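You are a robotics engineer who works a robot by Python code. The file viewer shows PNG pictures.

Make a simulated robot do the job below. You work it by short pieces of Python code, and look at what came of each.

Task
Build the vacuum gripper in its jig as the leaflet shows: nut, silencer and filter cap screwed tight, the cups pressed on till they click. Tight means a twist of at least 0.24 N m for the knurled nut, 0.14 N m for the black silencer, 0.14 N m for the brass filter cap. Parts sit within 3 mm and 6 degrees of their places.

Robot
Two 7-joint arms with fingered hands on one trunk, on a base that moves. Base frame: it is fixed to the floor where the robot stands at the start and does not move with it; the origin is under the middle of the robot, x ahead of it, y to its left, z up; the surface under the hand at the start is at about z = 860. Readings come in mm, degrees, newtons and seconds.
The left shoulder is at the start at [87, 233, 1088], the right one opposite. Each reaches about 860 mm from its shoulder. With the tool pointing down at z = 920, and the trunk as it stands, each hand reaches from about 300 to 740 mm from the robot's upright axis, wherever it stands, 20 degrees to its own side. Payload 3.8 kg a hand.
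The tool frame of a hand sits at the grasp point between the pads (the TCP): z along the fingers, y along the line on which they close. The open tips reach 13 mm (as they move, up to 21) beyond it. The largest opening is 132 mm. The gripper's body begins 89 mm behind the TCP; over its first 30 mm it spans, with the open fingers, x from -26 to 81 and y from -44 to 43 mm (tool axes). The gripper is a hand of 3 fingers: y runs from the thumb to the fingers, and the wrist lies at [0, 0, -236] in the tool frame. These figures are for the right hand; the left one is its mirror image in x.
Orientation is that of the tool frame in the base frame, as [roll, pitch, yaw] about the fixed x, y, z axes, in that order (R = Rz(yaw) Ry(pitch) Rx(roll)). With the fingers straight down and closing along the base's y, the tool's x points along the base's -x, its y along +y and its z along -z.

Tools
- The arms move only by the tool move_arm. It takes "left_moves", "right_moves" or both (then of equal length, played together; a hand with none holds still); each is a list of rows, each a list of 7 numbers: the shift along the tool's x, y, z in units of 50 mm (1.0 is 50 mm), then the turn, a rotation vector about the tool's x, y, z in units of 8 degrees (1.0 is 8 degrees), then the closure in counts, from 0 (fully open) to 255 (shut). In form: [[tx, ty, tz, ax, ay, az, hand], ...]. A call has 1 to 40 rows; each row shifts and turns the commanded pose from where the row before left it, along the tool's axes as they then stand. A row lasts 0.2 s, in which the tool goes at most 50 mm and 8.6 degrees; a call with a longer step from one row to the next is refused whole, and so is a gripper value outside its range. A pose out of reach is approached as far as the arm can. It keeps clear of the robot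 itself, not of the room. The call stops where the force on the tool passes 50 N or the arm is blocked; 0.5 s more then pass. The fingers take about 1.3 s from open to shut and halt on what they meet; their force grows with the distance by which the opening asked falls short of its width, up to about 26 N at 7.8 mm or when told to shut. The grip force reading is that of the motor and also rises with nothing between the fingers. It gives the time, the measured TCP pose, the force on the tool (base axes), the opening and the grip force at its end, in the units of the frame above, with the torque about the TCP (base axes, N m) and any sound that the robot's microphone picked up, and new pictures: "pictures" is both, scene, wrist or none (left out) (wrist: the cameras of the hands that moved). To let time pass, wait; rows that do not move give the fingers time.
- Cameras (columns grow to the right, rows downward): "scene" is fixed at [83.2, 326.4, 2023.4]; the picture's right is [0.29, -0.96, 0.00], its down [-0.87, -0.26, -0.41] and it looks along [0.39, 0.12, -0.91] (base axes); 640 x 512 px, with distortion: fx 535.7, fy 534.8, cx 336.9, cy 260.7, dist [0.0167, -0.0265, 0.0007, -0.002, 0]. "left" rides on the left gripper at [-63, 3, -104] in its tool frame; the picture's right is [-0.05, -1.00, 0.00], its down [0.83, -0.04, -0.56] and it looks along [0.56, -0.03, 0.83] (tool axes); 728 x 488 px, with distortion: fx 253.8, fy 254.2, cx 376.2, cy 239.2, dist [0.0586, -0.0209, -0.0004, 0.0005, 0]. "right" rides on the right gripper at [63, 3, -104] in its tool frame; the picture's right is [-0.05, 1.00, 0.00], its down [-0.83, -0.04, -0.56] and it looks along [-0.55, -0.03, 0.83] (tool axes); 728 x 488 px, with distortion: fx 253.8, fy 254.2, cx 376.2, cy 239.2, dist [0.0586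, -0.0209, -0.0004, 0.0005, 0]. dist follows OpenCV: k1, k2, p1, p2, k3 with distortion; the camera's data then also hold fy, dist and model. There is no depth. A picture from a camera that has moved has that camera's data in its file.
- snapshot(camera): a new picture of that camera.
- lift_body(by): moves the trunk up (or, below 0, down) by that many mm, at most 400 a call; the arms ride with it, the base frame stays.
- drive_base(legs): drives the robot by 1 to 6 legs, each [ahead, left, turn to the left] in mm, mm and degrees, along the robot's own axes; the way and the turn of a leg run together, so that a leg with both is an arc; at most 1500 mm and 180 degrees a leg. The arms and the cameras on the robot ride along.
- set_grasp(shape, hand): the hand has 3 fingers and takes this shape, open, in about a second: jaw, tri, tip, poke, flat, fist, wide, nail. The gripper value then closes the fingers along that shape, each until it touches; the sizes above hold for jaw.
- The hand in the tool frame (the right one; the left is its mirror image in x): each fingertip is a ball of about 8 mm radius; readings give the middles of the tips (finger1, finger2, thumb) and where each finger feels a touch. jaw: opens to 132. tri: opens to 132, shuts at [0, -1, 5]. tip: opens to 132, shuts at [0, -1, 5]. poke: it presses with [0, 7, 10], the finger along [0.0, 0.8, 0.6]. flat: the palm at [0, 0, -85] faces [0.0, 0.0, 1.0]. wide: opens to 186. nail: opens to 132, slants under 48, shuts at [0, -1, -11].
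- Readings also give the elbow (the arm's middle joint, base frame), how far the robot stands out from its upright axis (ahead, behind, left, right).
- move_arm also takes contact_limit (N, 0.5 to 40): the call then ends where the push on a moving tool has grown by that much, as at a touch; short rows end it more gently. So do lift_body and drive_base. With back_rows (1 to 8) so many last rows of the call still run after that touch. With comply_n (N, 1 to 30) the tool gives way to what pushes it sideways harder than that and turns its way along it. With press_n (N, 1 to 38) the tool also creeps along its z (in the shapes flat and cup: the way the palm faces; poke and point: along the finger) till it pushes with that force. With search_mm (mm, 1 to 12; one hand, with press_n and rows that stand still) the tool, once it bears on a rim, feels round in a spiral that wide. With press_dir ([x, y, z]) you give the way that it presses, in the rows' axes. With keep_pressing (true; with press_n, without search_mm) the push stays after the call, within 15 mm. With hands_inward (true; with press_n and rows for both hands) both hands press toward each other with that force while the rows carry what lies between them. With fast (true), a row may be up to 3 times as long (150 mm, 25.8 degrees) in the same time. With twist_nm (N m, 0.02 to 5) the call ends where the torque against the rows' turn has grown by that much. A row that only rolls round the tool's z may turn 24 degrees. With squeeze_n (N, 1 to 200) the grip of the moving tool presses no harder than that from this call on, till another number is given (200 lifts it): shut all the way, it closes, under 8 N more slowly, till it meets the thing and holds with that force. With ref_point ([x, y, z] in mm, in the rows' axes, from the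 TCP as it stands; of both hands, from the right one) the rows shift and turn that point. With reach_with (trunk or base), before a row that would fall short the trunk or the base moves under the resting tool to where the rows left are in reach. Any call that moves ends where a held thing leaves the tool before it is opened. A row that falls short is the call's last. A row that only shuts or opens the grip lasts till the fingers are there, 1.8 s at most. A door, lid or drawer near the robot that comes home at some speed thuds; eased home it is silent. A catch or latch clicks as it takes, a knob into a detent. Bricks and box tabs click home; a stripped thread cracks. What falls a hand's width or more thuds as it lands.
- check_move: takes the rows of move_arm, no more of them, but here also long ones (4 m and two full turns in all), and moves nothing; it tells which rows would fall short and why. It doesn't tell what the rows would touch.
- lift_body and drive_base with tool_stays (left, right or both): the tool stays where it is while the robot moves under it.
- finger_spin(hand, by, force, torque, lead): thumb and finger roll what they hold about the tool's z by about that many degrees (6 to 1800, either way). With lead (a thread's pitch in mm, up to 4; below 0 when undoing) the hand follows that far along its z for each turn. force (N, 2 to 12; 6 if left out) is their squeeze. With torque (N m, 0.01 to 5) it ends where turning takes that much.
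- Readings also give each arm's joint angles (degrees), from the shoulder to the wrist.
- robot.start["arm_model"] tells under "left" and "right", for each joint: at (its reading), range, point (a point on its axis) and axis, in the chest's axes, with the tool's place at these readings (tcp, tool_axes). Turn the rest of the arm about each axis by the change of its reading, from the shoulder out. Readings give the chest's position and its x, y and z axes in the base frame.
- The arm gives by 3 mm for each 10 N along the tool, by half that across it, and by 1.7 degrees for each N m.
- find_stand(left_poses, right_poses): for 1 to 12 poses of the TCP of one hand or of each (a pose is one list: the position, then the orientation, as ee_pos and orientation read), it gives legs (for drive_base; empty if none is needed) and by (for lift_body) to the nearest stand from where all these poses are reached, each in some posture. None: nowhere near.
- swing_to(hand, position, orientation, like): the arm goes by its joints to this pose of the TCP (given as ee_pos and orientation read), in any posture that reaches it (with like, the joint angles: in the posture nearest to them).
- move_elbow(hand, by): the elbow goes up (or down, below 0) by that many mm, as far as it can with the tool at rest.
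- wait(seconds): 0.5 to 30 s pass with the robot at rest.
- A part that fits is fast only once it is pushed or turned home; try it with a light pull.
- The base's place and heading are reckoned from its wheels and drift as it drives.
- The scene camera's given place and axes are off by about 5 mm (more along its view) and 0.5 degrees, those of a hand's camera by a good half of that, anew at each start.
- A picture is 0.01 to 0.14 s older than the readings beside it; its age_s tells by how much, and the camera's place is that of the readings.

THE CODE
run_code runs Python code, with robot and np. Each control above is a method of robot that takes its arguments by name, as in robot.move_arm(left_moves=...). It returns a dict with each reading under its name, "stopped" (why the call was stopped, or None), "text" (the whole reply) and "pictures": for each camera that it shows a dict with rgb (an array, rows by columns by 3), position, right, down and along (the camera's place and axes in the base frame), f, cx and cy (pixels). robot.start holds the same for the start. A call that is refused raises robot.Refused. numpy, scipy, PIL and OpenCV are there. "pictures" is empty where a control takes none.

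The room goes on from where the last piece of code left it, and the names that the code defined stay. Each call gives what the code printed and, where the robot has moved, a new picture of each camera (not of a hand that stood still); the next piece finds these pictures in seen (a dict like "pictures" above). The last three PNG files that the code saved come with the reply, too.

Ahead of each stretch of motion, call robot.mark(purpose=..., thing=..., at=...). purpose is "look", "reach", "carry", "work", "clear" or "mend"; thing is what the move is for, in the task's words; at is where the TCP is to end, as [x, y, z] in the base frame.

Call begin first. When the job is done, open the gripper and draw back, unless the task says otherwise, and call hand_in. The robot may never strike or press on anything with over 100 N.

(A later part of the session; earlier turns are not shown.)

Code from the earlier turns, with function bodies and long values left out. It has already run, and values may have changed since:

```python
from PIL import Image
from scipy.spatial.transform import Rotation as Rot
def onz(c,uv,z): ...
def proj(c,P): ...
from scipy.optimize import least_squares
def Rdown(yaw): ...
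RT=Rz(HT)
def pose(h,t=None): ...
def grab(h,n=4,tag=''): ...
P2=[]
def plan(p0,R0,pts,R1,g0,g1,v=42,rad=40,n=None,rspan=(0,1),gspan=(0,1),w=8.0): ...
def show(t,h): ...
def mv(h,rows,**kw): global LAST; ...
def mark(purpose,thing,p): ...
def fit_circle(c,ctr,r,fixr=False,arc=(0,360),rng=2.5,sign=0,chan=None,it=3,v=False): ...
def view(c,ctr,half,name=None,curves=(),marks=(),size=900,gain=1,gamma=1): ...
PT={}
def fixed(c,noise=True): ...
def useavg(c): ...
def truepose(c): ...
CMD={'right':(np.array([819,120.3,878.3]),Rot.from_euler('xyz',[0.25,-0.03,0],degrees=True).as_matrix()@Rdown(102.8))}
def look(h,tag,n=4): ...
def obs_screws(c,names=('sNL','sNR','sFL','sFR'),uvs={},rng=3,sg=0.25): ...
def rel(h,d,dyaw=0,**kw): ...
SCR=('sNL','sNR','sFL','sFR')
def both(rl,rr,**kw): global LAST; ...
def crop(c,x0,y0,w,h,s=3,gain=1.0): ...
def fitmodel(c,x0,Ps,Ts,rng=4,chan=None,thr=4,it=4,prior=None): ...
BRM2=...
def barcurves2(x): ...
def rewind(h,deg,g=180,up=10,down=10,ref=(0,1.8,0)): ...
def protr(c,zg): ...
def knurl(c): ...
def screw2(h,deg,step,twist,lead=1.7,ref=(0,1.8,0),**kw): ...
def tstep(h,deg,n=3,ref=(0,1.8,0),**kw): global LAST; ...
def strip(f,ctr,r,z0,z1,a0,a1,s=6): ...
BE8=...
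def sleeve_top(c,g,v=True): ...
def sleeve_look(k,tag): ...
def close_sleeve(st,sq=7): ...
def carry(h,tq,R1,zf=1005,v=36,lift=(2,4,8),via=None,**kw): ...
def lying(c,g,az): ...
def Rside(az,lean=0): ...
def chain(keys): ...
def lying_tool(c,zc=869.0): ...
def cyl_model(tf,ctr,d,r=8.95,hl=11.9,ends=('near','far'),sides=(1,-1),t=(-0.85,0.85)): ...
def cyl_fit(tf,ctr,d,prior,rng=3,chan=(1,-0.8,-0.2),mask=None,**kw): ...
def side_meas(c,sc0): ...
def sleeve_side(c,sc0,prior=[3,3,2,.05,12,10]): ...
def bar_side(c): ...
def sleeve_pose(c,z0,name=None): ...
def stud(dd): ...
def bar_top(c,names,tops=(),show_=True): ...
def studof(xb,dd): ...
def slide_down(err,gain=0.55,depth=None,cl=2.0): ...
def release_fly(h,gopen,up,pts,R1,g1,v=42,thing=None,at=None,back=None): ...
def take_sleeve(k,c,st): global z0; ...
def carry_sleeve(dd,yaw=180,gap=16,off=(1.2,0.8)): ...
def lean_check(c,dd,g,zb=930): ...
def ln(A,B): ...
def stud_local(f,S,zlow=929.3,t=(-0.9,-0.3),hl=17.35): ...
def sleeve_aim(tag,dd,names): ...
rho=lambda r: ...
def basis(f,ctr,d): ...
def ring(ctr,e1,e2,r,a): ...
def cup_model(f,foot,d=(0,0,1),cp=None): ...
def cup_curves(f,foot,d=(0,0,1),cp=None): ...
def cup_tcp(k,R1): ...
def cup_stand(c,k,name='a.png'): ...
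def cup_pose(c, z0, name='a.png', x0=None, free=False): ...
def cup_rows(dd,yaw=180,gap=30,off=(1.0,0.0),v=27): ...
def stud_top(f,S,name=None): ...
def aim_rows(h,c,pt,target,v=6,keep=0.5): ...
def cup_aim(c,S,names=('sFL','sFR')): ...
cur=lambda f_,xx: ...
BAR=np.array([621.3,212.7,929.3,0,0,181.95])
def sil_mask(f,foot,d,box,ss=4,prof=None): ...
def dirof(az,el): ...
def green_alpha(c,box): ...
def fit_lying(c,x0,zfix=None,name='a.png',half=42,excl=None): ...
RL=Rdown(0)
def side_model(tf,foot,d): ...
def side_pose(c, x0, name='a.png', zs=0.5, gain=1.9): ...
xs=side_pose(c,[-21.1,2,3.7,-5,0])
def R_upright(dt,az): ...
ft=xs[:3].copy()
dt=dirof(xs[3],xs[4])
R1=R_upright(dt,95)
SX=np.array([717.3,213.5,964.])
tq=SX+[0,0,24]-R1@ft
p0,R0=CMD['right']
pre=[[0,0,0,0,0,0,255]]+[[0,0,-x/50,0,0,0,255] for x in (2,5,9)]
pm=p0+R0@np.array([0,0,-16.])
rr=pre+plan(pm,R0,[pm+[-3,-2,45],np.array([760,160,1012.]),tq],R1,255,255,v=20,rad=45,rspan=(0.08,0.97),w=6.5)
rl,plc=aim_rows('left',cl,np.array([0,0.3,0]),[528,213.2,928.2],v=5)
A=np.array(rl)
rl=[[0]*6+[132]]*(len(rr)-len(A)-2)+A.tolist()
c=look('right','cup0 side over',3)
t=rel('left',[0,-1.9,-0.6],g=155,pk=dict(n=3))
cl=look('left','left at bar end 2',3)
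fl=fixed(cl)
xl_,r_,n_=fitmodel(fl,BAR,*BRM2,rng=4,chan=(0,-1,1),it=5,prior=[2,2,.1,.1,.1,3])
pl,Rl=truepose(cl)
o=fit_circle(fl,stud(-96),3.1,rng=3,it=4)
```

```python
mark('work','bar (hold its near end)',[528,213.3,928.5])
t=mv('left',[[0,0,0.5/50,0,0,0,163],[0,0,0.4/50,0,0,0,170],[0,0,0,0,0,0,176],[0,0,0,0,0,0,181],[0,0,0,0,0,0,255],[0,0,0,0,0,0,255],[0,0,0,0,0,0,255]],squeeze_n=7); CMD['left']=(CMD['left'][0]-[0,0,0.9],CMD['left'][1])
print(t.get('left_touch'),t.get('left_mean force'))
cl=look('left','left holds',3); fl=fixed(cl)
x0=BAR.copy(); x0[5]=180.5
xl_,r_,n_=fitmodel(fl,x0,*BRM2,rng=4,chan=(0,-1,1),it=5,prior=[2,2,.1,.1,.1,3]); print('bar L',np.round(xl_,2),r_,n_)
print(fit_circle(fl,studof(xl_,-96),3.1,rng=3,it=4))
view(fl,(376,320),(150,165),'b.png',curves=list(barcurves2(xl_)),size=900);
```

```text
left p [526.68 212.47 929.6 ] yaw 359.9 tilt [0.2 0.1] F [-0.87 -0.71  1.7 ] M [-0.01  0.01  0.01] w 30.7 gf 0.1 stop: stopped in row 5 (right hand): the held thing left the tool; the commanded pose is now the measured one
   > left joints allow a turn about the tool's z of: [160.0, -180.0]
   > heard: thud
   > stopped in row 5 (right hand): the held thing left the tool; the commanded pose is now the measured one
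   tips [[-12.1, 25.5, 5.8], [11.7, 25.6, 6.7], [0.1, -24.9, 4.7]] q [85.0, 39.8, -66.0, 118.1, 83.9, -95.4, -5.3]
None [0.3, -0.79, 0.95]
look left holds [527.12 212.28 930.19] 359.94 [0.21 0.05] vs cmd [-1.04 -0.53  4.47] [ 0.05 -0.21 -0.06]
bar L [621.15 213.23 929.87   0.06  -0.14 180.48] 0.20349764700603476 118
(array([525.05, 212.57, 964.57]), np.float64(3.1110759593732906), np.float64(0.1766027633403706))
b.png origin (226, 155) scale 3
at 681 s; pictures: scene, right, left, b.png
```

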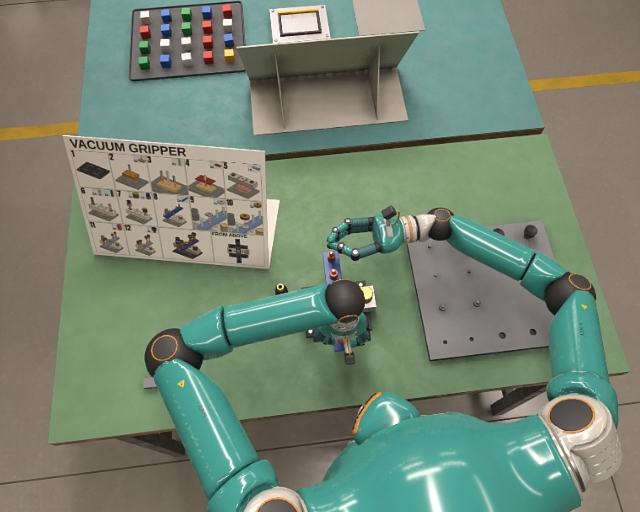

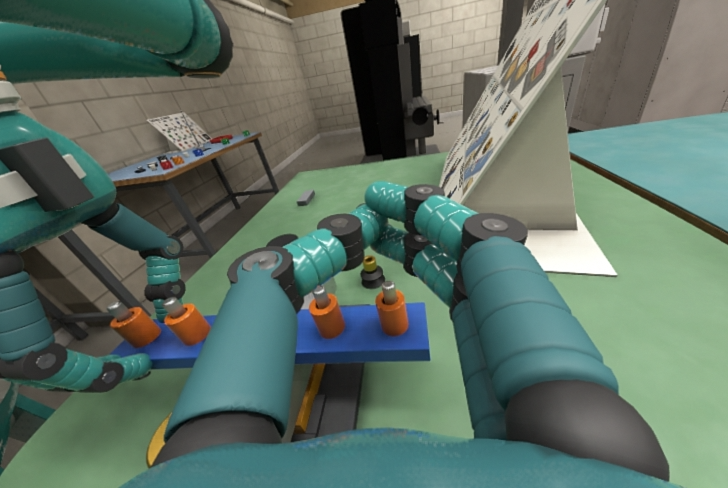

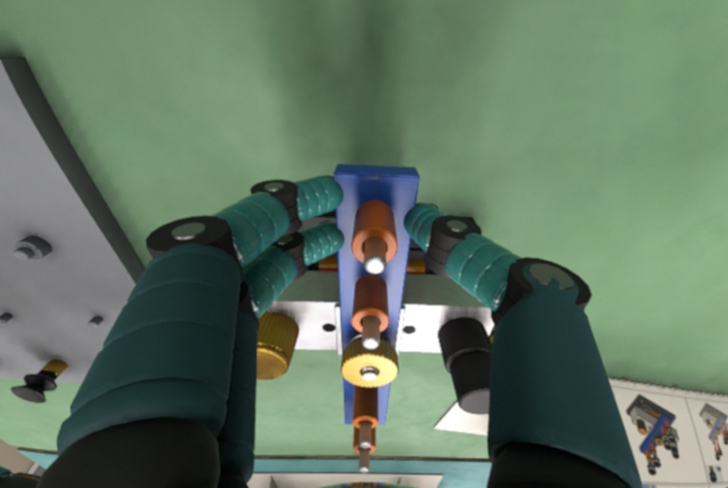

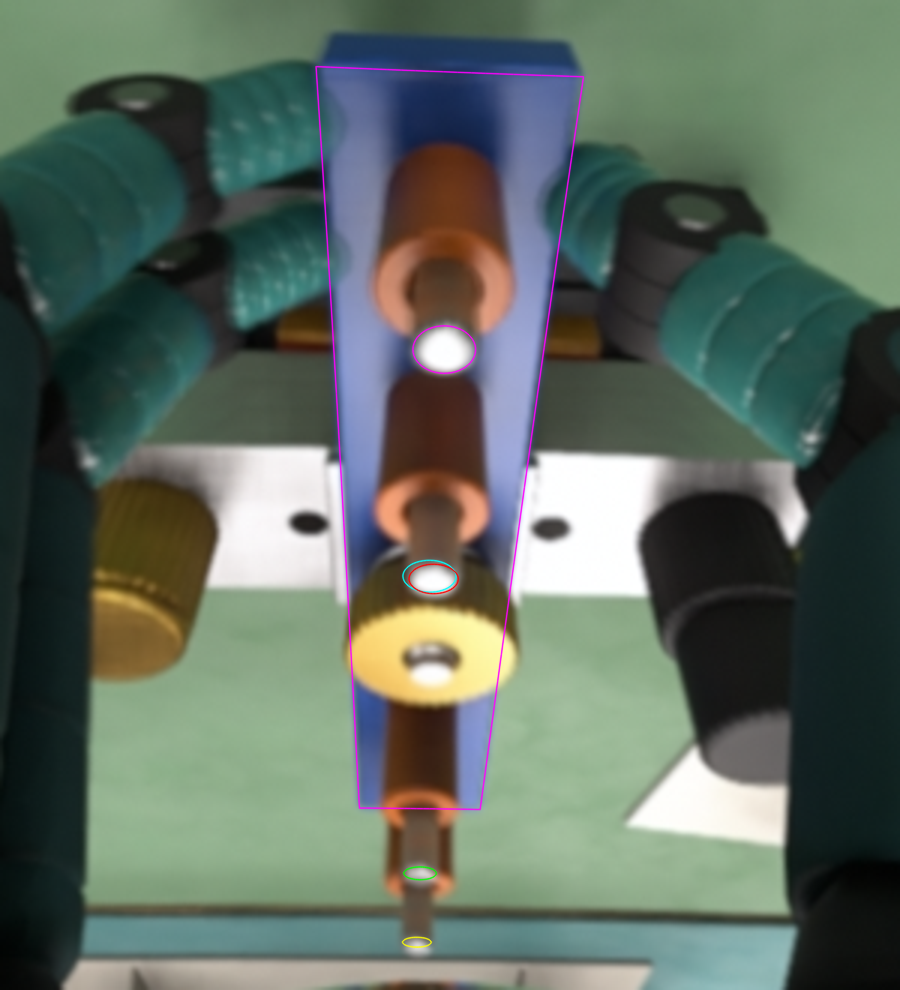

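```python
print(t['text'])
cs=grab('scene',3,'cup lost 2'); c=grab('right',3,'cup lost 2')
Image.fromarray(crop(cs,240,220,120,130,8)).save('a.png')
Image.fromarray(crop(c,310,170,130,150,6,1.3)).save('b.png')
print(onz(cs,[(281,290)],870))
```

```text
clock: 679.5
left_ee_pos: [393.3, 409.7, 929.6]
left_orientation: [-179.9, -0.2, 24.1]
left_ft_force: [-0.5, -1.0, 1.7]
left_mean force: [0.3, -0.79, 0.95]
left_moment: [-0.01, 0.01, 0.01]
left_gripper_width: 30.7
left_grip_force: 0.1
left_shape: jaw
left_fingertips: [[-12.1, 25.5, 5.8], [11.7, 25.6, 6.7], [0.1, -24.9, 4.7]]
left_joint angles: [85.0, 39.8, -66.0, 118.1, 83.9, -95.4, -5.3]
left_elbow: [224.9, 655.7, 1140.9]
right_ee_pos: [568.1, 485.6, 1010.2]
right_orientation: [-83.1, -83.8, 22.3]
right_ft_force: [-0.1, 0.0, 0.1]
right_mean force: [0.02, -0.17, 0.35]
right_moment: [0.0, 0.03, -0.01]
right_gripper_width: 4.0
right_grip_force: 0.1
right_shape: tip
right_fingertips: [[11.9, 10.1, 5.0], [-12.6, 6.5, 6.5], [0.2, -12.9, 4.0]]
right_joint angles: [59.7, 45.6, -52.3, 80.5, 160.8, -44.1, -0.4]
right_elbow: [580.1, -1.0, 1037.5]
left joints allow a turn about the tool's z of: [160.0, -180.0]
trunk travel left (down, up): [-468.0, 13.0]
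robot x, y, heading: [127.0, 185.0, 33.7]
stands out: [586.0, 280.0, 395.0, 483.0]
chest position: [122.1, 180.6, 1172.1]
chest axes: [[0.8161, 0.5475, -0.1852], [-0.5571, 0.8305, 0.0001], [0.1539, 0.1031, 0.9827]]
heard: thud
stopped in row 5 (right hand): the held thing left the tool; the commanded pose is now the measured one
[667.6  333.42 870.  ]
at 688 s; pictures: a.png, b.png
```

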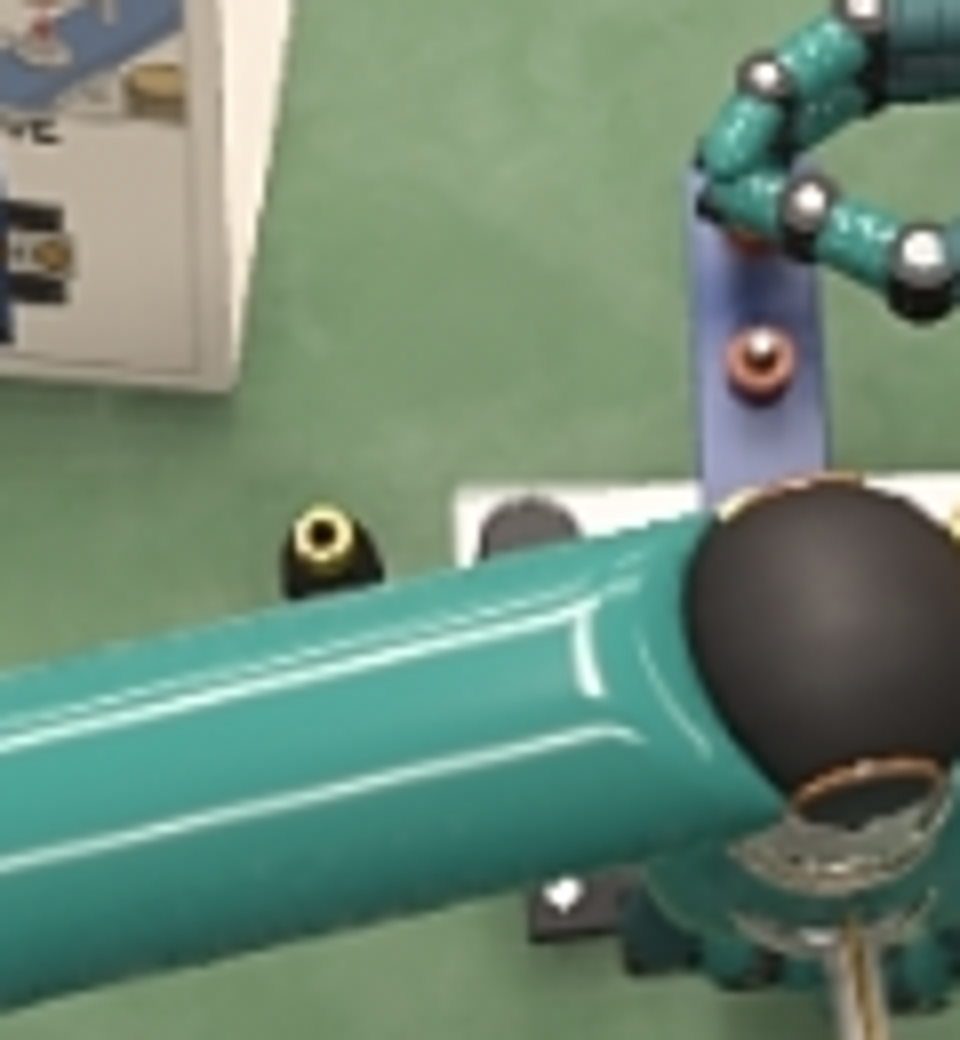

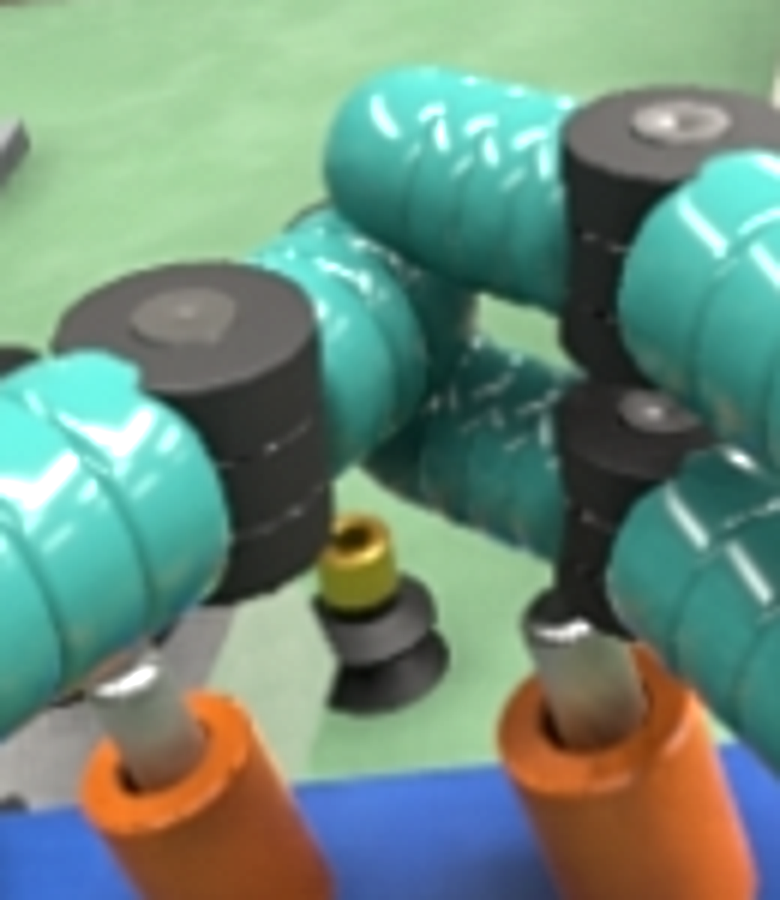

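```python
for k in range(2):
    t=robot.wait(seconds=0.5); LAST=t; show(t,'left'); show(t,'right'); print(t.get('left_touch'),t['left_mean force'],t['right_mean force'])
```

```text
left p [528.47 212.55 928.3 ] yaw 359.9 tilt [0.2 0.1] F [-0.58 -0.07 -0.4 ] M [ 0.   -0.07 -0.02] w 0.0 gf 4.2 stop: None
   tips [[-11.9, 0.8, 3.0], [12.0, 1.4, 3.3], [-0.1, 0.2, 1.5]] q [85.0, 39.9, -66.1, 118.2, 83.8, -95.4, -5.3]
right p [ 717.45  210.28 1010.  ] yaw 358.2 tilt [-4.96 84.99] F [0.32 0.95 0.4 ] M [-0.01  0.   -0.02] w 0.2 gf 4.2 stop: None
   tips [[12.3, 1.7, 4.2], [-12.4, 0.9, 3.8], [-0.5, -4.7, 2.4]] q [59.7, 45.6, -52.3, 80.6, 160.8, -44.1, -0.4]
None [-0.68, -1.17, 0.14] [0.04, 0.04, -0.06]
left p [528.91 212.79 929.5 ] yaw 360.0 tilt [0.3 0.1] F [-1.76  0.46  1.5 ] M [ 0.02 -0.08 -0.01] w 0.0 gf 5.4 stop: None
   tips [[-11.8, 2.8, 5.0], [12.7, 2.1, 5.3], [-0.5, -2.5, 3.7]] q [85.0, 39.9, -66.0, 118.3, 83.8, -95.5, -5.1]
right p [ 717.09  210.22 1010.  ] yaw 358.2 tilt [-4.86 85.09] F [-0.44 -0.24  0.5 ] M [ 0.01  0.01 -0.02] w 0.2 gf 4.4 stop: None
   tips [[12.3, 1.7, 4.2], [-12.4, 0.9, 3.8], [-0.5, -4.7, 2.4]] q [59.7, 45.6, -52.3, 80.6, 160.8, -44.1, -0.4]
None [-2.55, -1.53, 2.36] [0.06, -0.05, 0.01]
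at 690 s; pictures: scene, left
```

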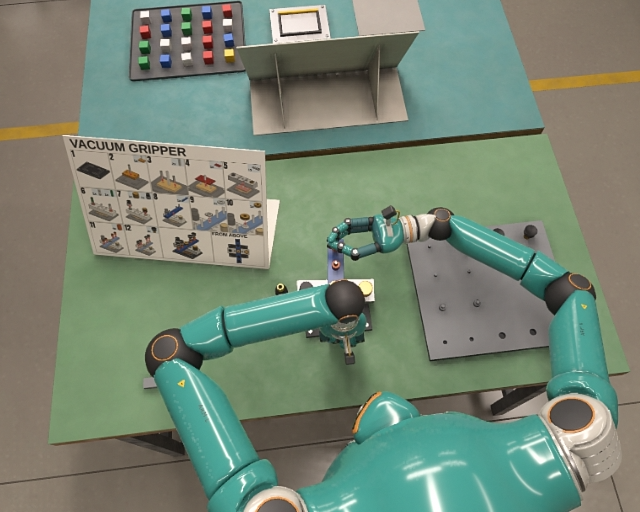

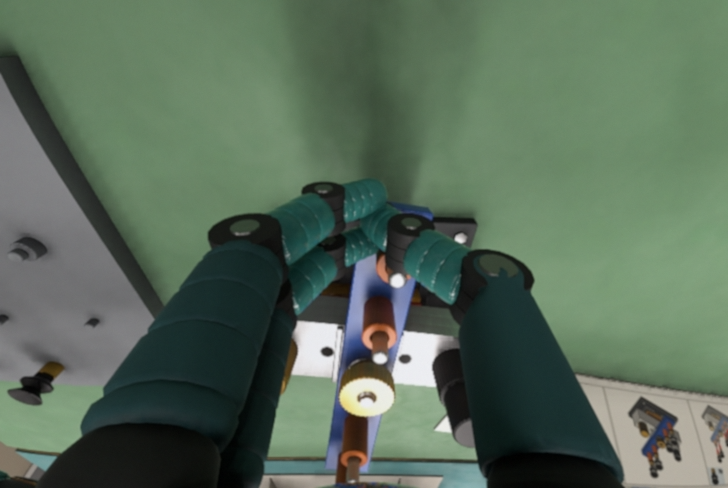

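```python
cl=grab('left',2,'tipped'); c=grab('right',2,'tipped'); cs=grab('scene',2,'tipped'); useavg(cl); useavg(c)
Image.fromarray(crop(cl,260,160,240,328,3,1.2)).save('a.png')
Image.fromarray(crop(c,60,150,420,320,3,1.2)).save('b.png')
Image.fromarray(crop(cs,270,215,130,150,7)).save('c.png')
t=robot.wait(seconds=0.5); LAST=t; show(t,'left'); show(t,'right'); print(t.get('left_touch'),t['left_mean force'],t['right_mean force'])
```

```text
left p [528.79 212.29 929.6 ] yaw 360.0 tilt [0.2 0.1] F [-0.82 -0.84  0.7 ] M [-0.02 -0.05  0.01] w 0.0 gf 6.8 stop: None
   tips [[-12.0, 1.9, 3.9], [12.4, 3.1, 4.4], [-0.3, -1.9, 3.0]] q [84.9, 39.9, -66.1, 118.2, 83.8, -95.4, -5.2]
right p [ 717.32  210.23 1010.  ] yaw 358.1 tilt [-4.86 85.08] F [-1.11 -0.27 -0.2 ] M [-0.01  0.02 -0.04] w 0.2 gf 3.7 stop: None
   tips [[12.3, 1.7, 4.2], [-12.4, 0.9, 3.8], [-0.5, -4.7, 2.4]] q [59.7, 45.6, -52.3, 80.6, 160.8, -44.1, -0.4]
None [-1.42, -1.01, 0.74] [-0.2, 0.14, -0.02]
at 698 s; pictures: scene, a.png, b.png, c.png
```

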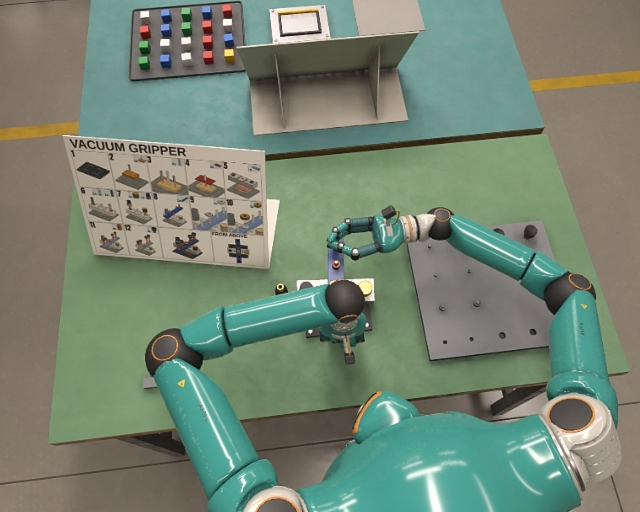

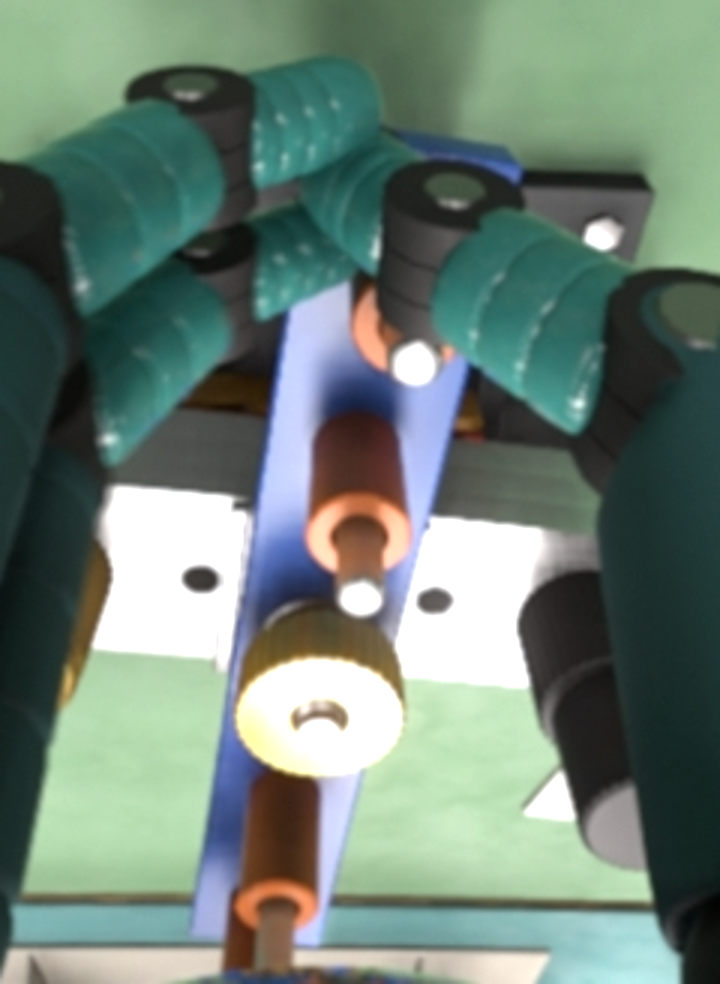

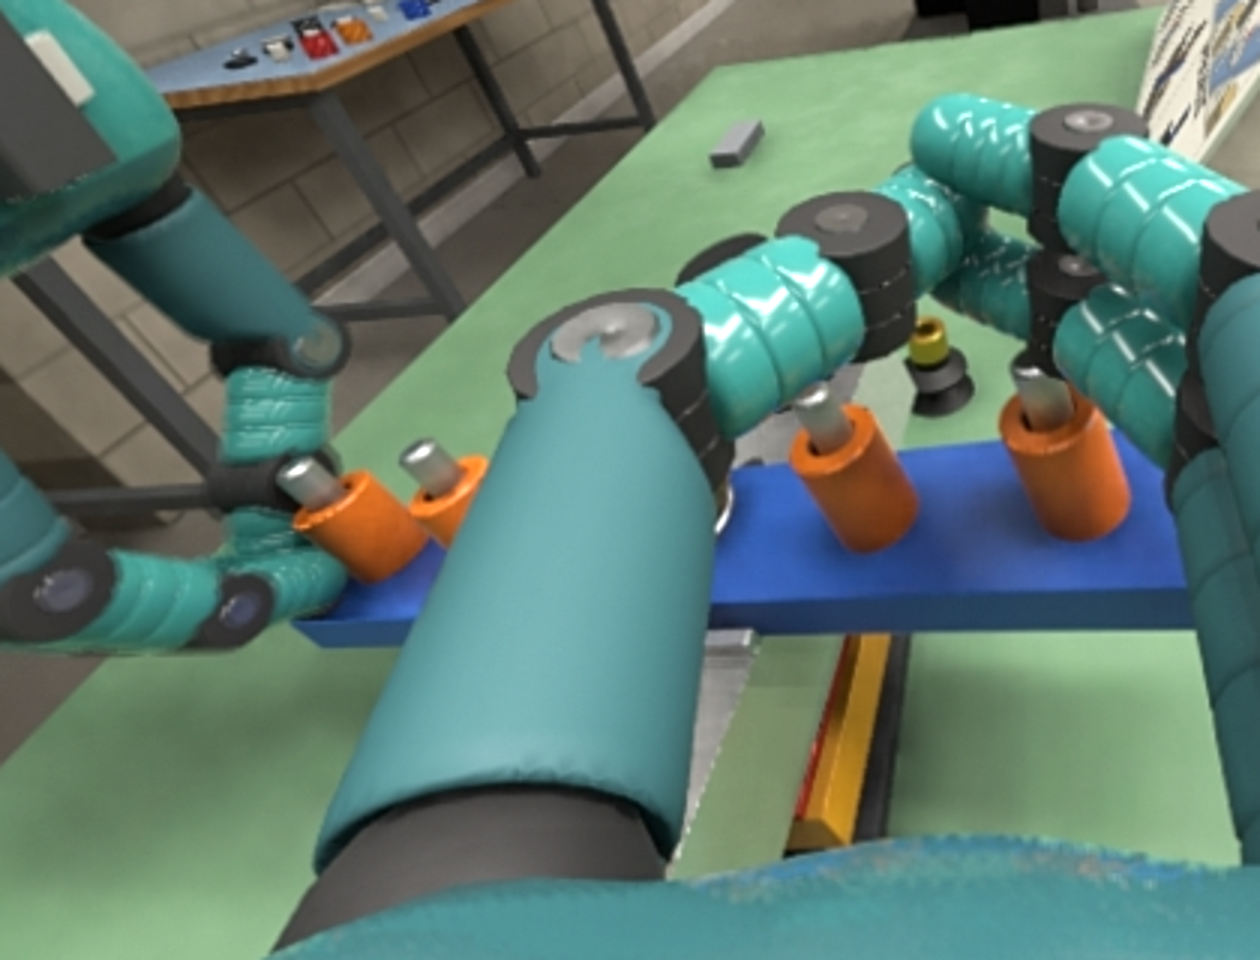

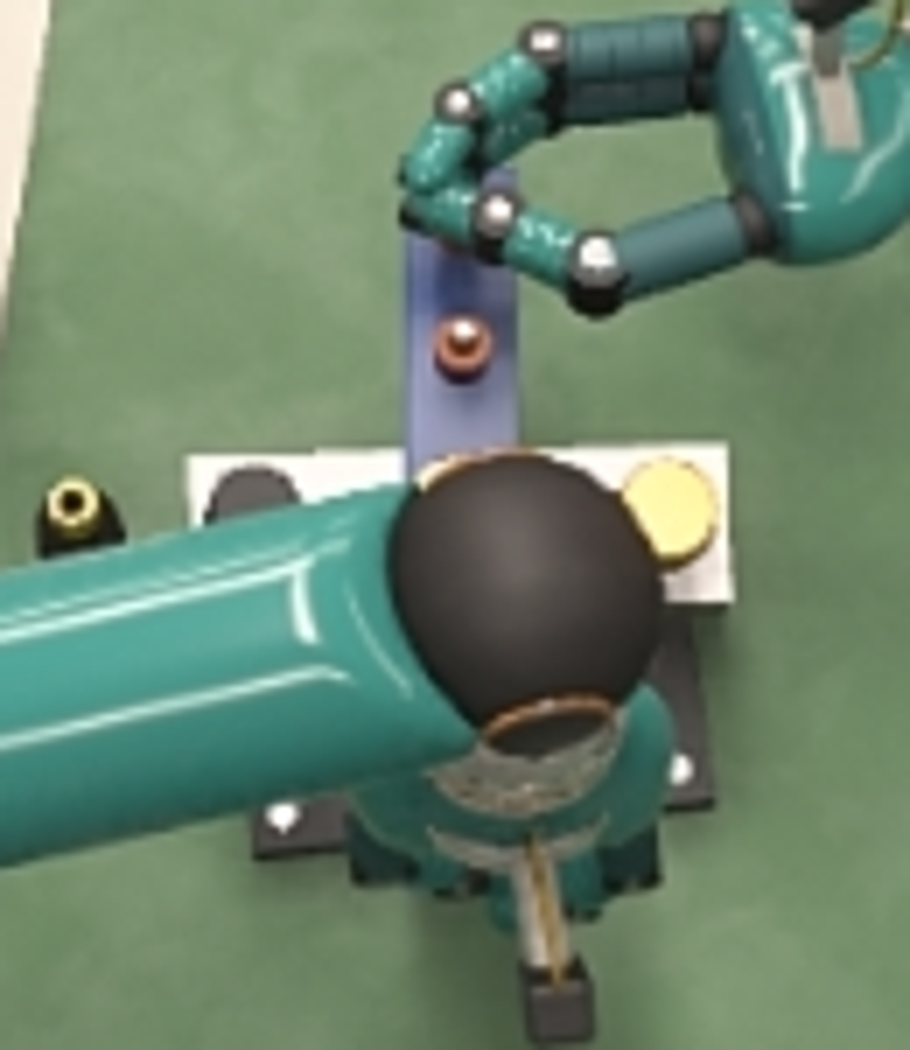

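```python
fl=fixed(cl); f=fixed(c)
# assembly frame: origin = bar top centre, x along the bar (away), y to the left
AP={'-96':(-96,0,34.7),'-53':(-53,0,34.7),'53':(53,0,34.7),'96':(96,0,34.7),'main':(0,0,21.6),'hR':(0,-28,-12.3),'hL':(0,28,-12.3)}
def apose(x): return x[:3],Rot.from_euler('xyz',x[3:],degrees=True).as_matrix()
def afit(obs,x0):
    def fun(x):
        o,R=apose(x); return np.concatenate([proj(f_,o+R@np.array(AP[k],float))-np.array(uv) for f_,k,uv in obs])
    s=least_squares(fun,x0,loss='soft_l1'); print('pose',np.round(s.x,2),'res',np.round(s.fun,1)); return s.x
L_=lambda u,v:(260+(u+.5)/3-.5,160+(v+.5)/3-.5); R_=lambda u,v:(60+(u+.5)/3-.5,150+(v+.5)/3-.5)
obs=[(fl,'-96',L_(415,362)),(fl,'-53',L_(360,597)),(fl,'main',L_(320,726)),(fl,'hR',L_(201,579)),(fl,'hL',L_(435,601)),
     (f,'-96',R_(298,468)),(f,'-53',R_(417,450)),(f,'53',R_(812,392)),(f,'96',R_(1027,368))]
xa=afit(obs,np.array([630,213,930,0,-8,-5.]))
o,Ra=apose(xa)
PL=np.array([[-28,-40,-61.3],[-28,40,-61.3],[28,40,-61.3],[28,-40,-61.3]])
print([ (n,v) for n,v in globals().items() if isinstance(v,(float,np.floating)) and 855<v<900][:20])
print('plate corners (assumed bottom 868)\n',np.round(PL@Ra.T+o,1))
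for k in AP: print(k,np.round(o+Ra@np.array(AP[k]),1))
print('bar end',np.round(o+Ra@np.array([-115,0,0]),1))
print(SCR,[PT[n] for n in SCR]); print([k for k in PT])
```

```text
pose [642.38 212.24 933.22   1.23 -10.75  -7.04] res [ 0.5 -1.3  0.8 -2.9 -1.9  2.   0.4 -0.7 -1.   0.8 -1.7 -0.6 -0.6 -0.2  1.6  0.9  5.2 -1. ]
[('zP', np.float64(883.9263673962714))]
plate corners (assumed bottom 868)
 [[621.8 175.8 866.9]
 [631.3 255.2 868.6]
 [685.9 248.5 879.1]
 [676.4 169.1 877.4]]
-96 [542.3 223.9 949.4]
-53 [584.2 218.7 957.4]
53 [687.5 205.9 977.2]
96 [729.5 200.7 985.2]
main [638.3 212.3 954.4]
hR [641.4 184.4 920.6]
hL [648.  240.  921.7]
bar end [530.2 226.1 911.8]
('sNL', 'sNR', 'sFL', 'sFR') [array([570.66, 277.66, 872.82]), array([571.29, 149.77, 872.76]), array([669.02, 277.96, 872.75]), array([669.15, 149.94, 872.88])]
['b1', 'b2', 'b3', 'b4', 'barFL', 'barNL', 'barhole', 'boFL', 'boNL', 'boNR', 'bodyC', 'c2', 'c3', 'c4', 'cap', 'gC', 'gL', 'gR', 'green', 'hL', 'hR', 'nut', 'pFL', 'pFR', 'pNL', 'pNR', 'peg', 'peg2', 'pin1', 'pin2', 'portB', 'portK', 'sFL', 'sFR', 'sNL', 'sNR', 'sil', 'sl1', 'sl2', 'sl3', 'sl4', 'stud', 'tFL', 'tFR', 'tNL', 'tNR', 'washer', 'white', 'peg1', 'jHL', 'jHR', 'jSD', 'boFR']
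at 698 s; pictures: none, as the robot has not moved
```

```python
A1=[]
for k in range(3):
    r1=robot.snapshot(camera='left'); A1.append(r1['pictures']['left']['rgb'].astype(float)); print(r1.get('clock'),r1.get('left_ft_force'),r1.get('left_fingertips'),r1.get('left_touch'),r1.get('left_grip_force'))
r2=robot.snapshot(camera='right'); B1=r2['pictures']['right']['rgb'].astype(float)
r3=robot.snapshot(camera='scene'); S1=r3['pictures']['scene']['rgb'].astype(float); print(r3.get('clock'))
def dif(a,b): return np.clip(128+2*(a-b),0,255).astype(np.uint8)
Image.fromarray(np.hstack([dif(A1[0],cl['rgb'].astype(float)),dif(A1[2],A1[0])])).save('a.png')
Image.fromarray(dif(B1,c['rgb'].astype(float))).save('b.png')
old=[c_ for c_ in P2 if c_['cam']=='scene' and c_['tag']=='cup lost'][0]
Image.fromarray(dif(S1,old['rgb'].astype(float))).resize((1280,1024)).save('c.png')
```

```text
None None None None None
None None None None None
None None None None None
None
at 704 s; pictures: a.png, b.png, c.png
```

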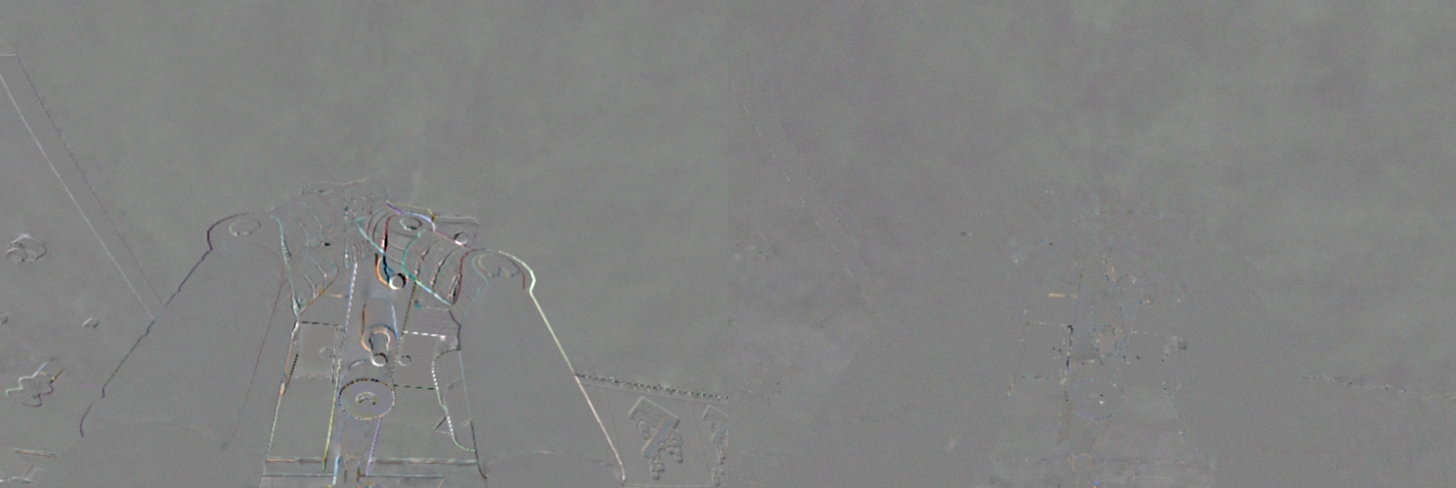

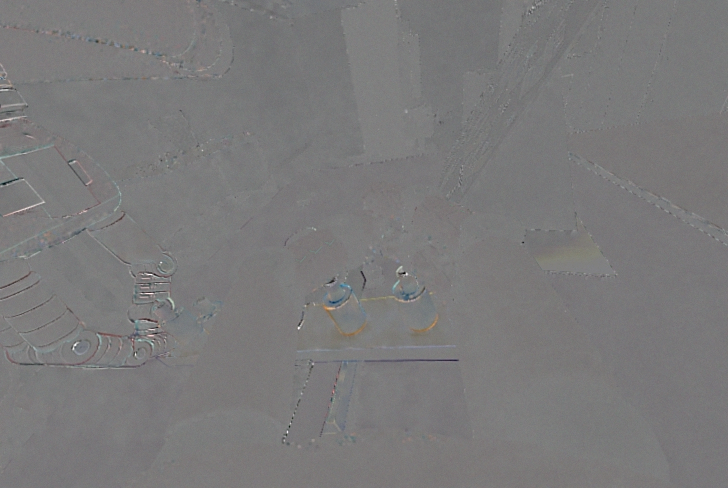

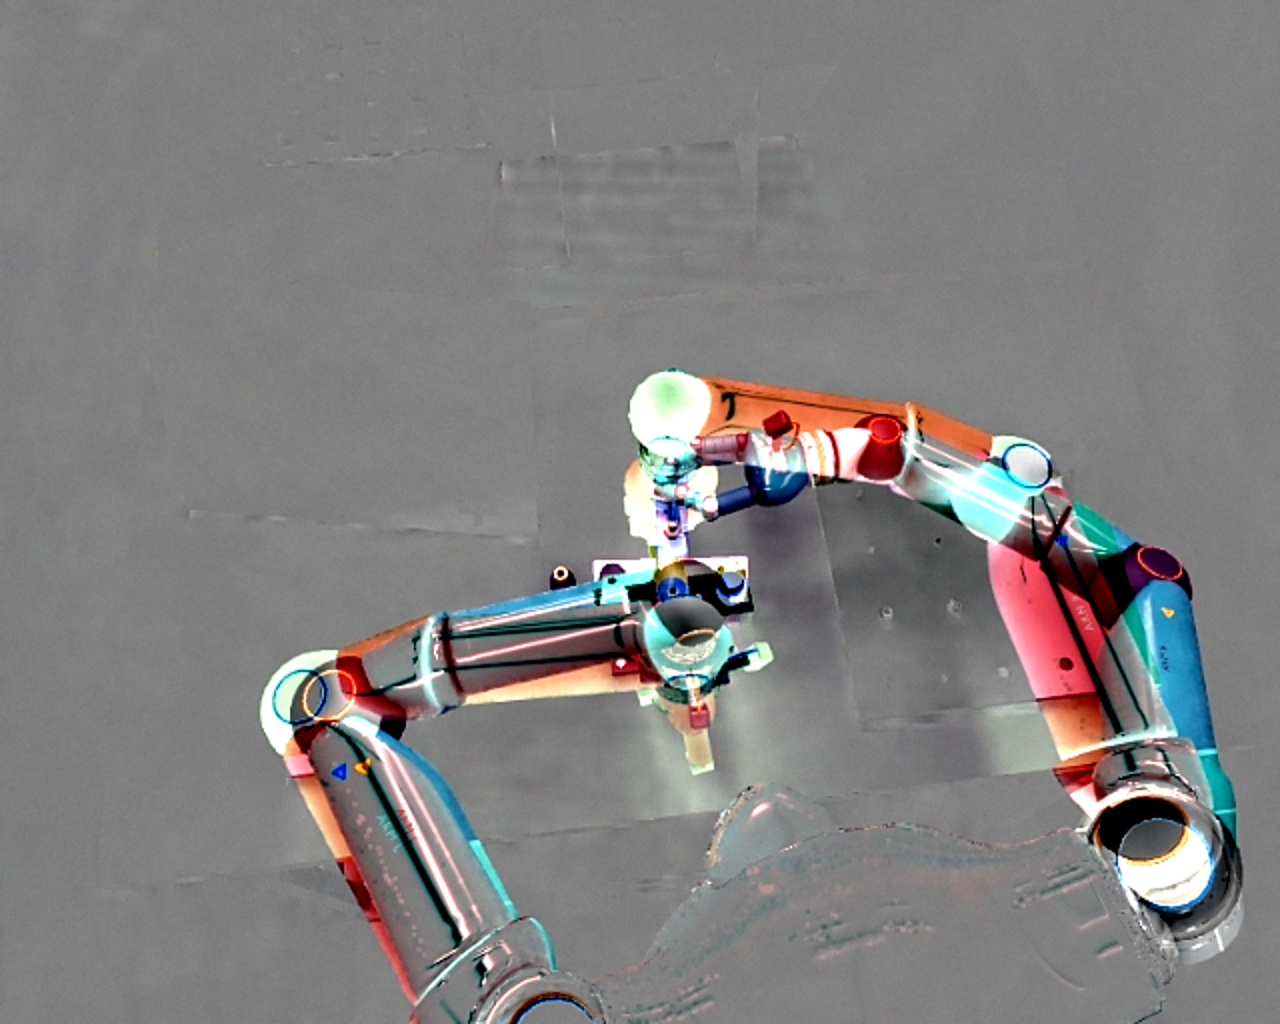

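```python
mark('mend','assembly (back into the pocket)',[516,213,934])
t=mv('left',[[-1.0/50,0,-0.35/50,0,0,0,255]]*10+[[0,0,0,0,0,0,255]]*2,squeeze_n=2); CMD['left']=pose('left')
print(t.get('left_touch'),t.get('left_mean force'),[l for l in t['text'].split('\n') if 'heard' in l])
cl=grab('left',1,'tipped 2'); c=grab('right',1,'tipped 2'); useavg(cl); useavg(c)
def apoints(x): o,R=apose(x); return [o+R@np.array(AP[k],float) for k in AP]
view(fixed(cl),(380,324),(120,164),'a.png',marks=apoints(xa),size=980,gain=1.2)
view(fixed(c),(270,310),(210,160),'b.png',marks=apoints(xa),size=1260,gain=1.2);
```

```text
left p [519.48 212.31 930.9 ] yaw 360.0 tilt [0.2 0.1] F [-0.11  0.49  0.1 ] M [ 0.01 -0.02  0.01] w 0.0 gf 2.1 stop: None
   > left joints allow a turn about the tool's z of: [160.0, -180.0]
   tips [[-12.6, 3.0, 4.2], [11.4, 3.9, 4.9], [0.0, -4.2, 3.4]] q [84.9, 40.2, -65.8, 120.2, 84.3, -95.8, -3.6]
None [0.09, 0.18, -0.35] []
a.png origin (260, 160) scale 3
b.png origin (60, 150) scale 3
at 709 s; pictures: scene, left, a.png, b.png
```

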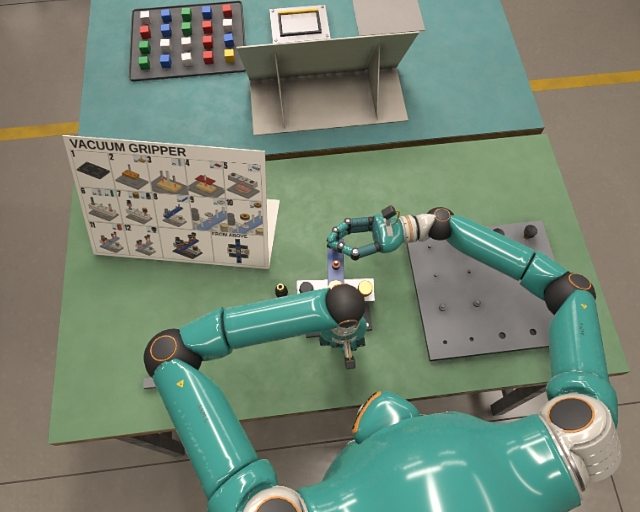

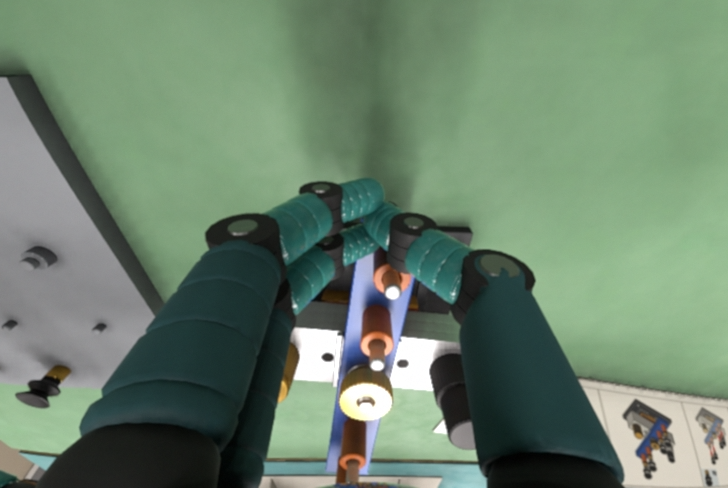

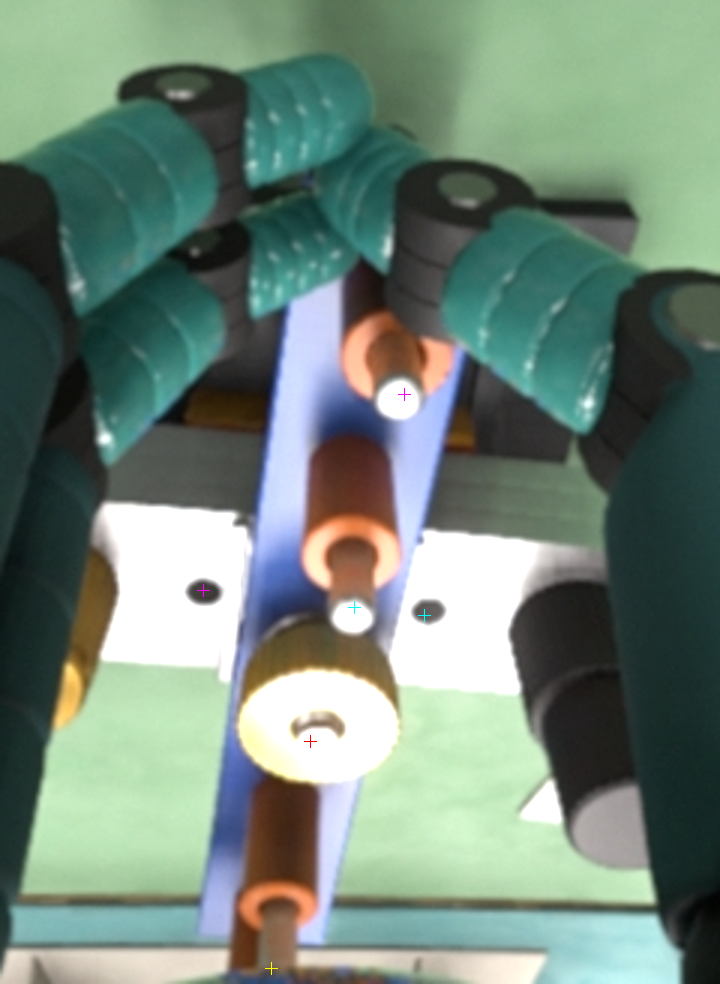

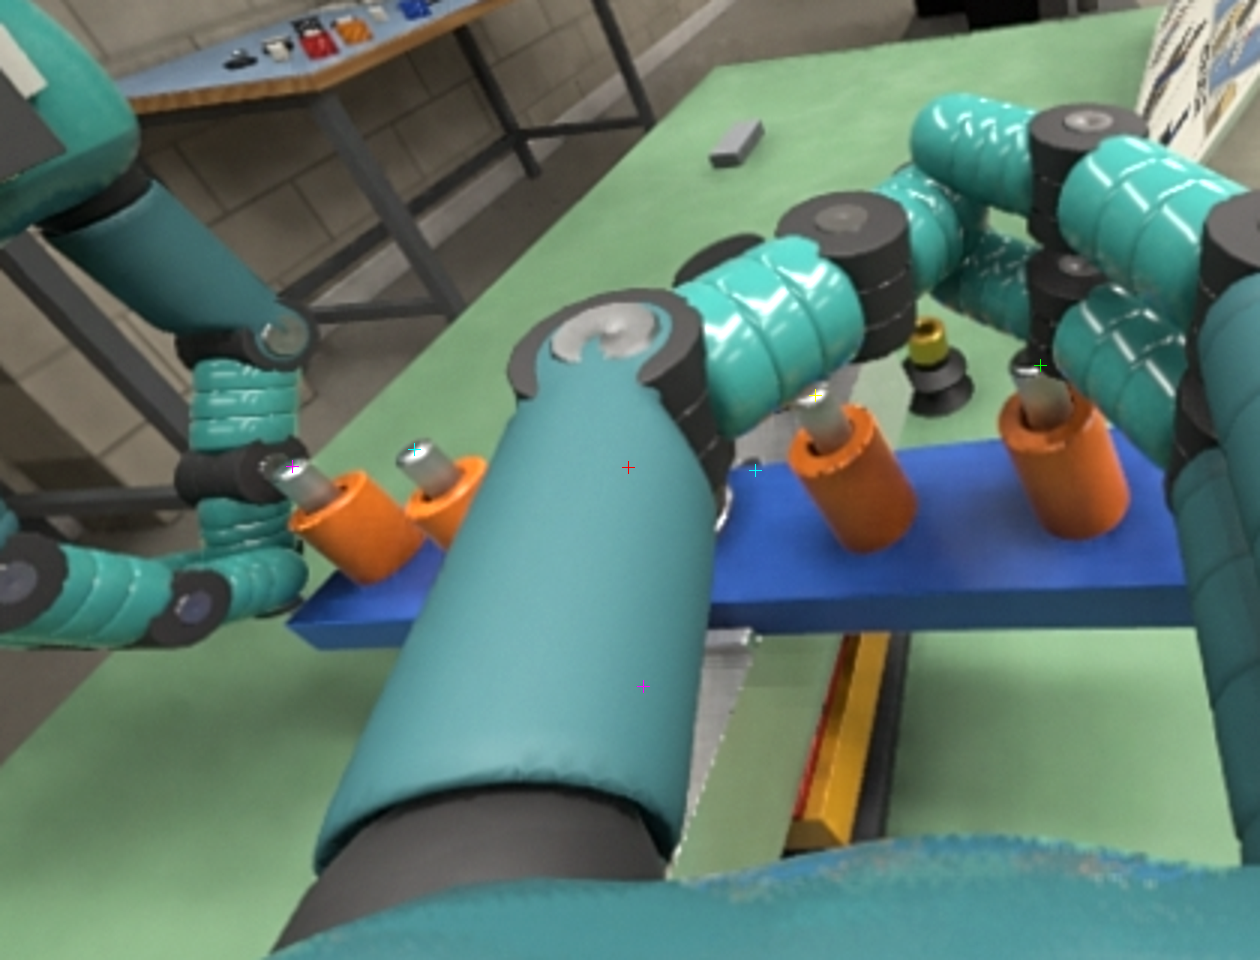

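```python
CMD['right']=(pose('right')[0],CMD['right'][1]); CMD['left']=(pose('left')[0],Rdown(0))
p0,R0=CMD['right']; pl,Rl=CMD['left']
tq=np.array([701,210,1012.]); R1=Rdown(172.7)
mark('mend','assembly (back into the pocket)',[660,213,910])
rr=plan(p0,R0,[p0+[0,-2,32],np.array([704,208,1042.]),tq],R1,255,118,n=20,rad=15,rspan=(0.12,0.95),gspan=(0.3,0.9))
tl=np.array([560,430,1010.]); RL=Rdown(-40)
rl=plan(pl,Rl,[pl+[-14,0,30],np.array([503,225,1000.]),tl],RL,255,170,n=20,rad=25,rspan=(0.35,1),gspan=(0.4,0.9))
print(np.linalg.norm(np.array(rr)[:,3:6],axis=1).max()*8,np.linalg.norm(np.array(rl)[:,:3],axis=1).max()*50)
print(robot.check_move(left_moves=rl,right_moves=rr)['text'])
print(np.round(BE8[0][::6],1))
```

```text
7.658087434742639 15.299535351697656
every row is in reach
left fingertips at the last pose, as now bent (base frame): [[321.0, 621.0, 1005.0], [344.0, 615.0, 1005.0], [335.0, 627.0, 1006.0]]
right fingertips at the last pose, as now bent (base frame): [[542.0, 476.0, 1008.0], [565.0, 483.0, 1008.0], [555.0, 475.0, 1009.0]]
[[ 24.   25.    0. ]
 [ 42.6  25.    0. ]
 [ 61.3  25.    0. ]
 [ 79.9  25.    0. ]
 [ 36.4 -25.    0. ]
 [ 55.1 -25.    0. ]
 [ 73.7 -25.    0. ]
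 [ 85.  -16.9   0. ]
 [ 85.    1.5   0. ]
 [ 85.   19.9   0. ]
 [-73.1  25.    0. ]
 [-59.4 -25.    0. ]
 [ 32.6   0.    0. ]
 [ 24.8   3.2   0. ]
 [ 28.   -4.6   0. ]]
at 710 s; pictures: scene
```

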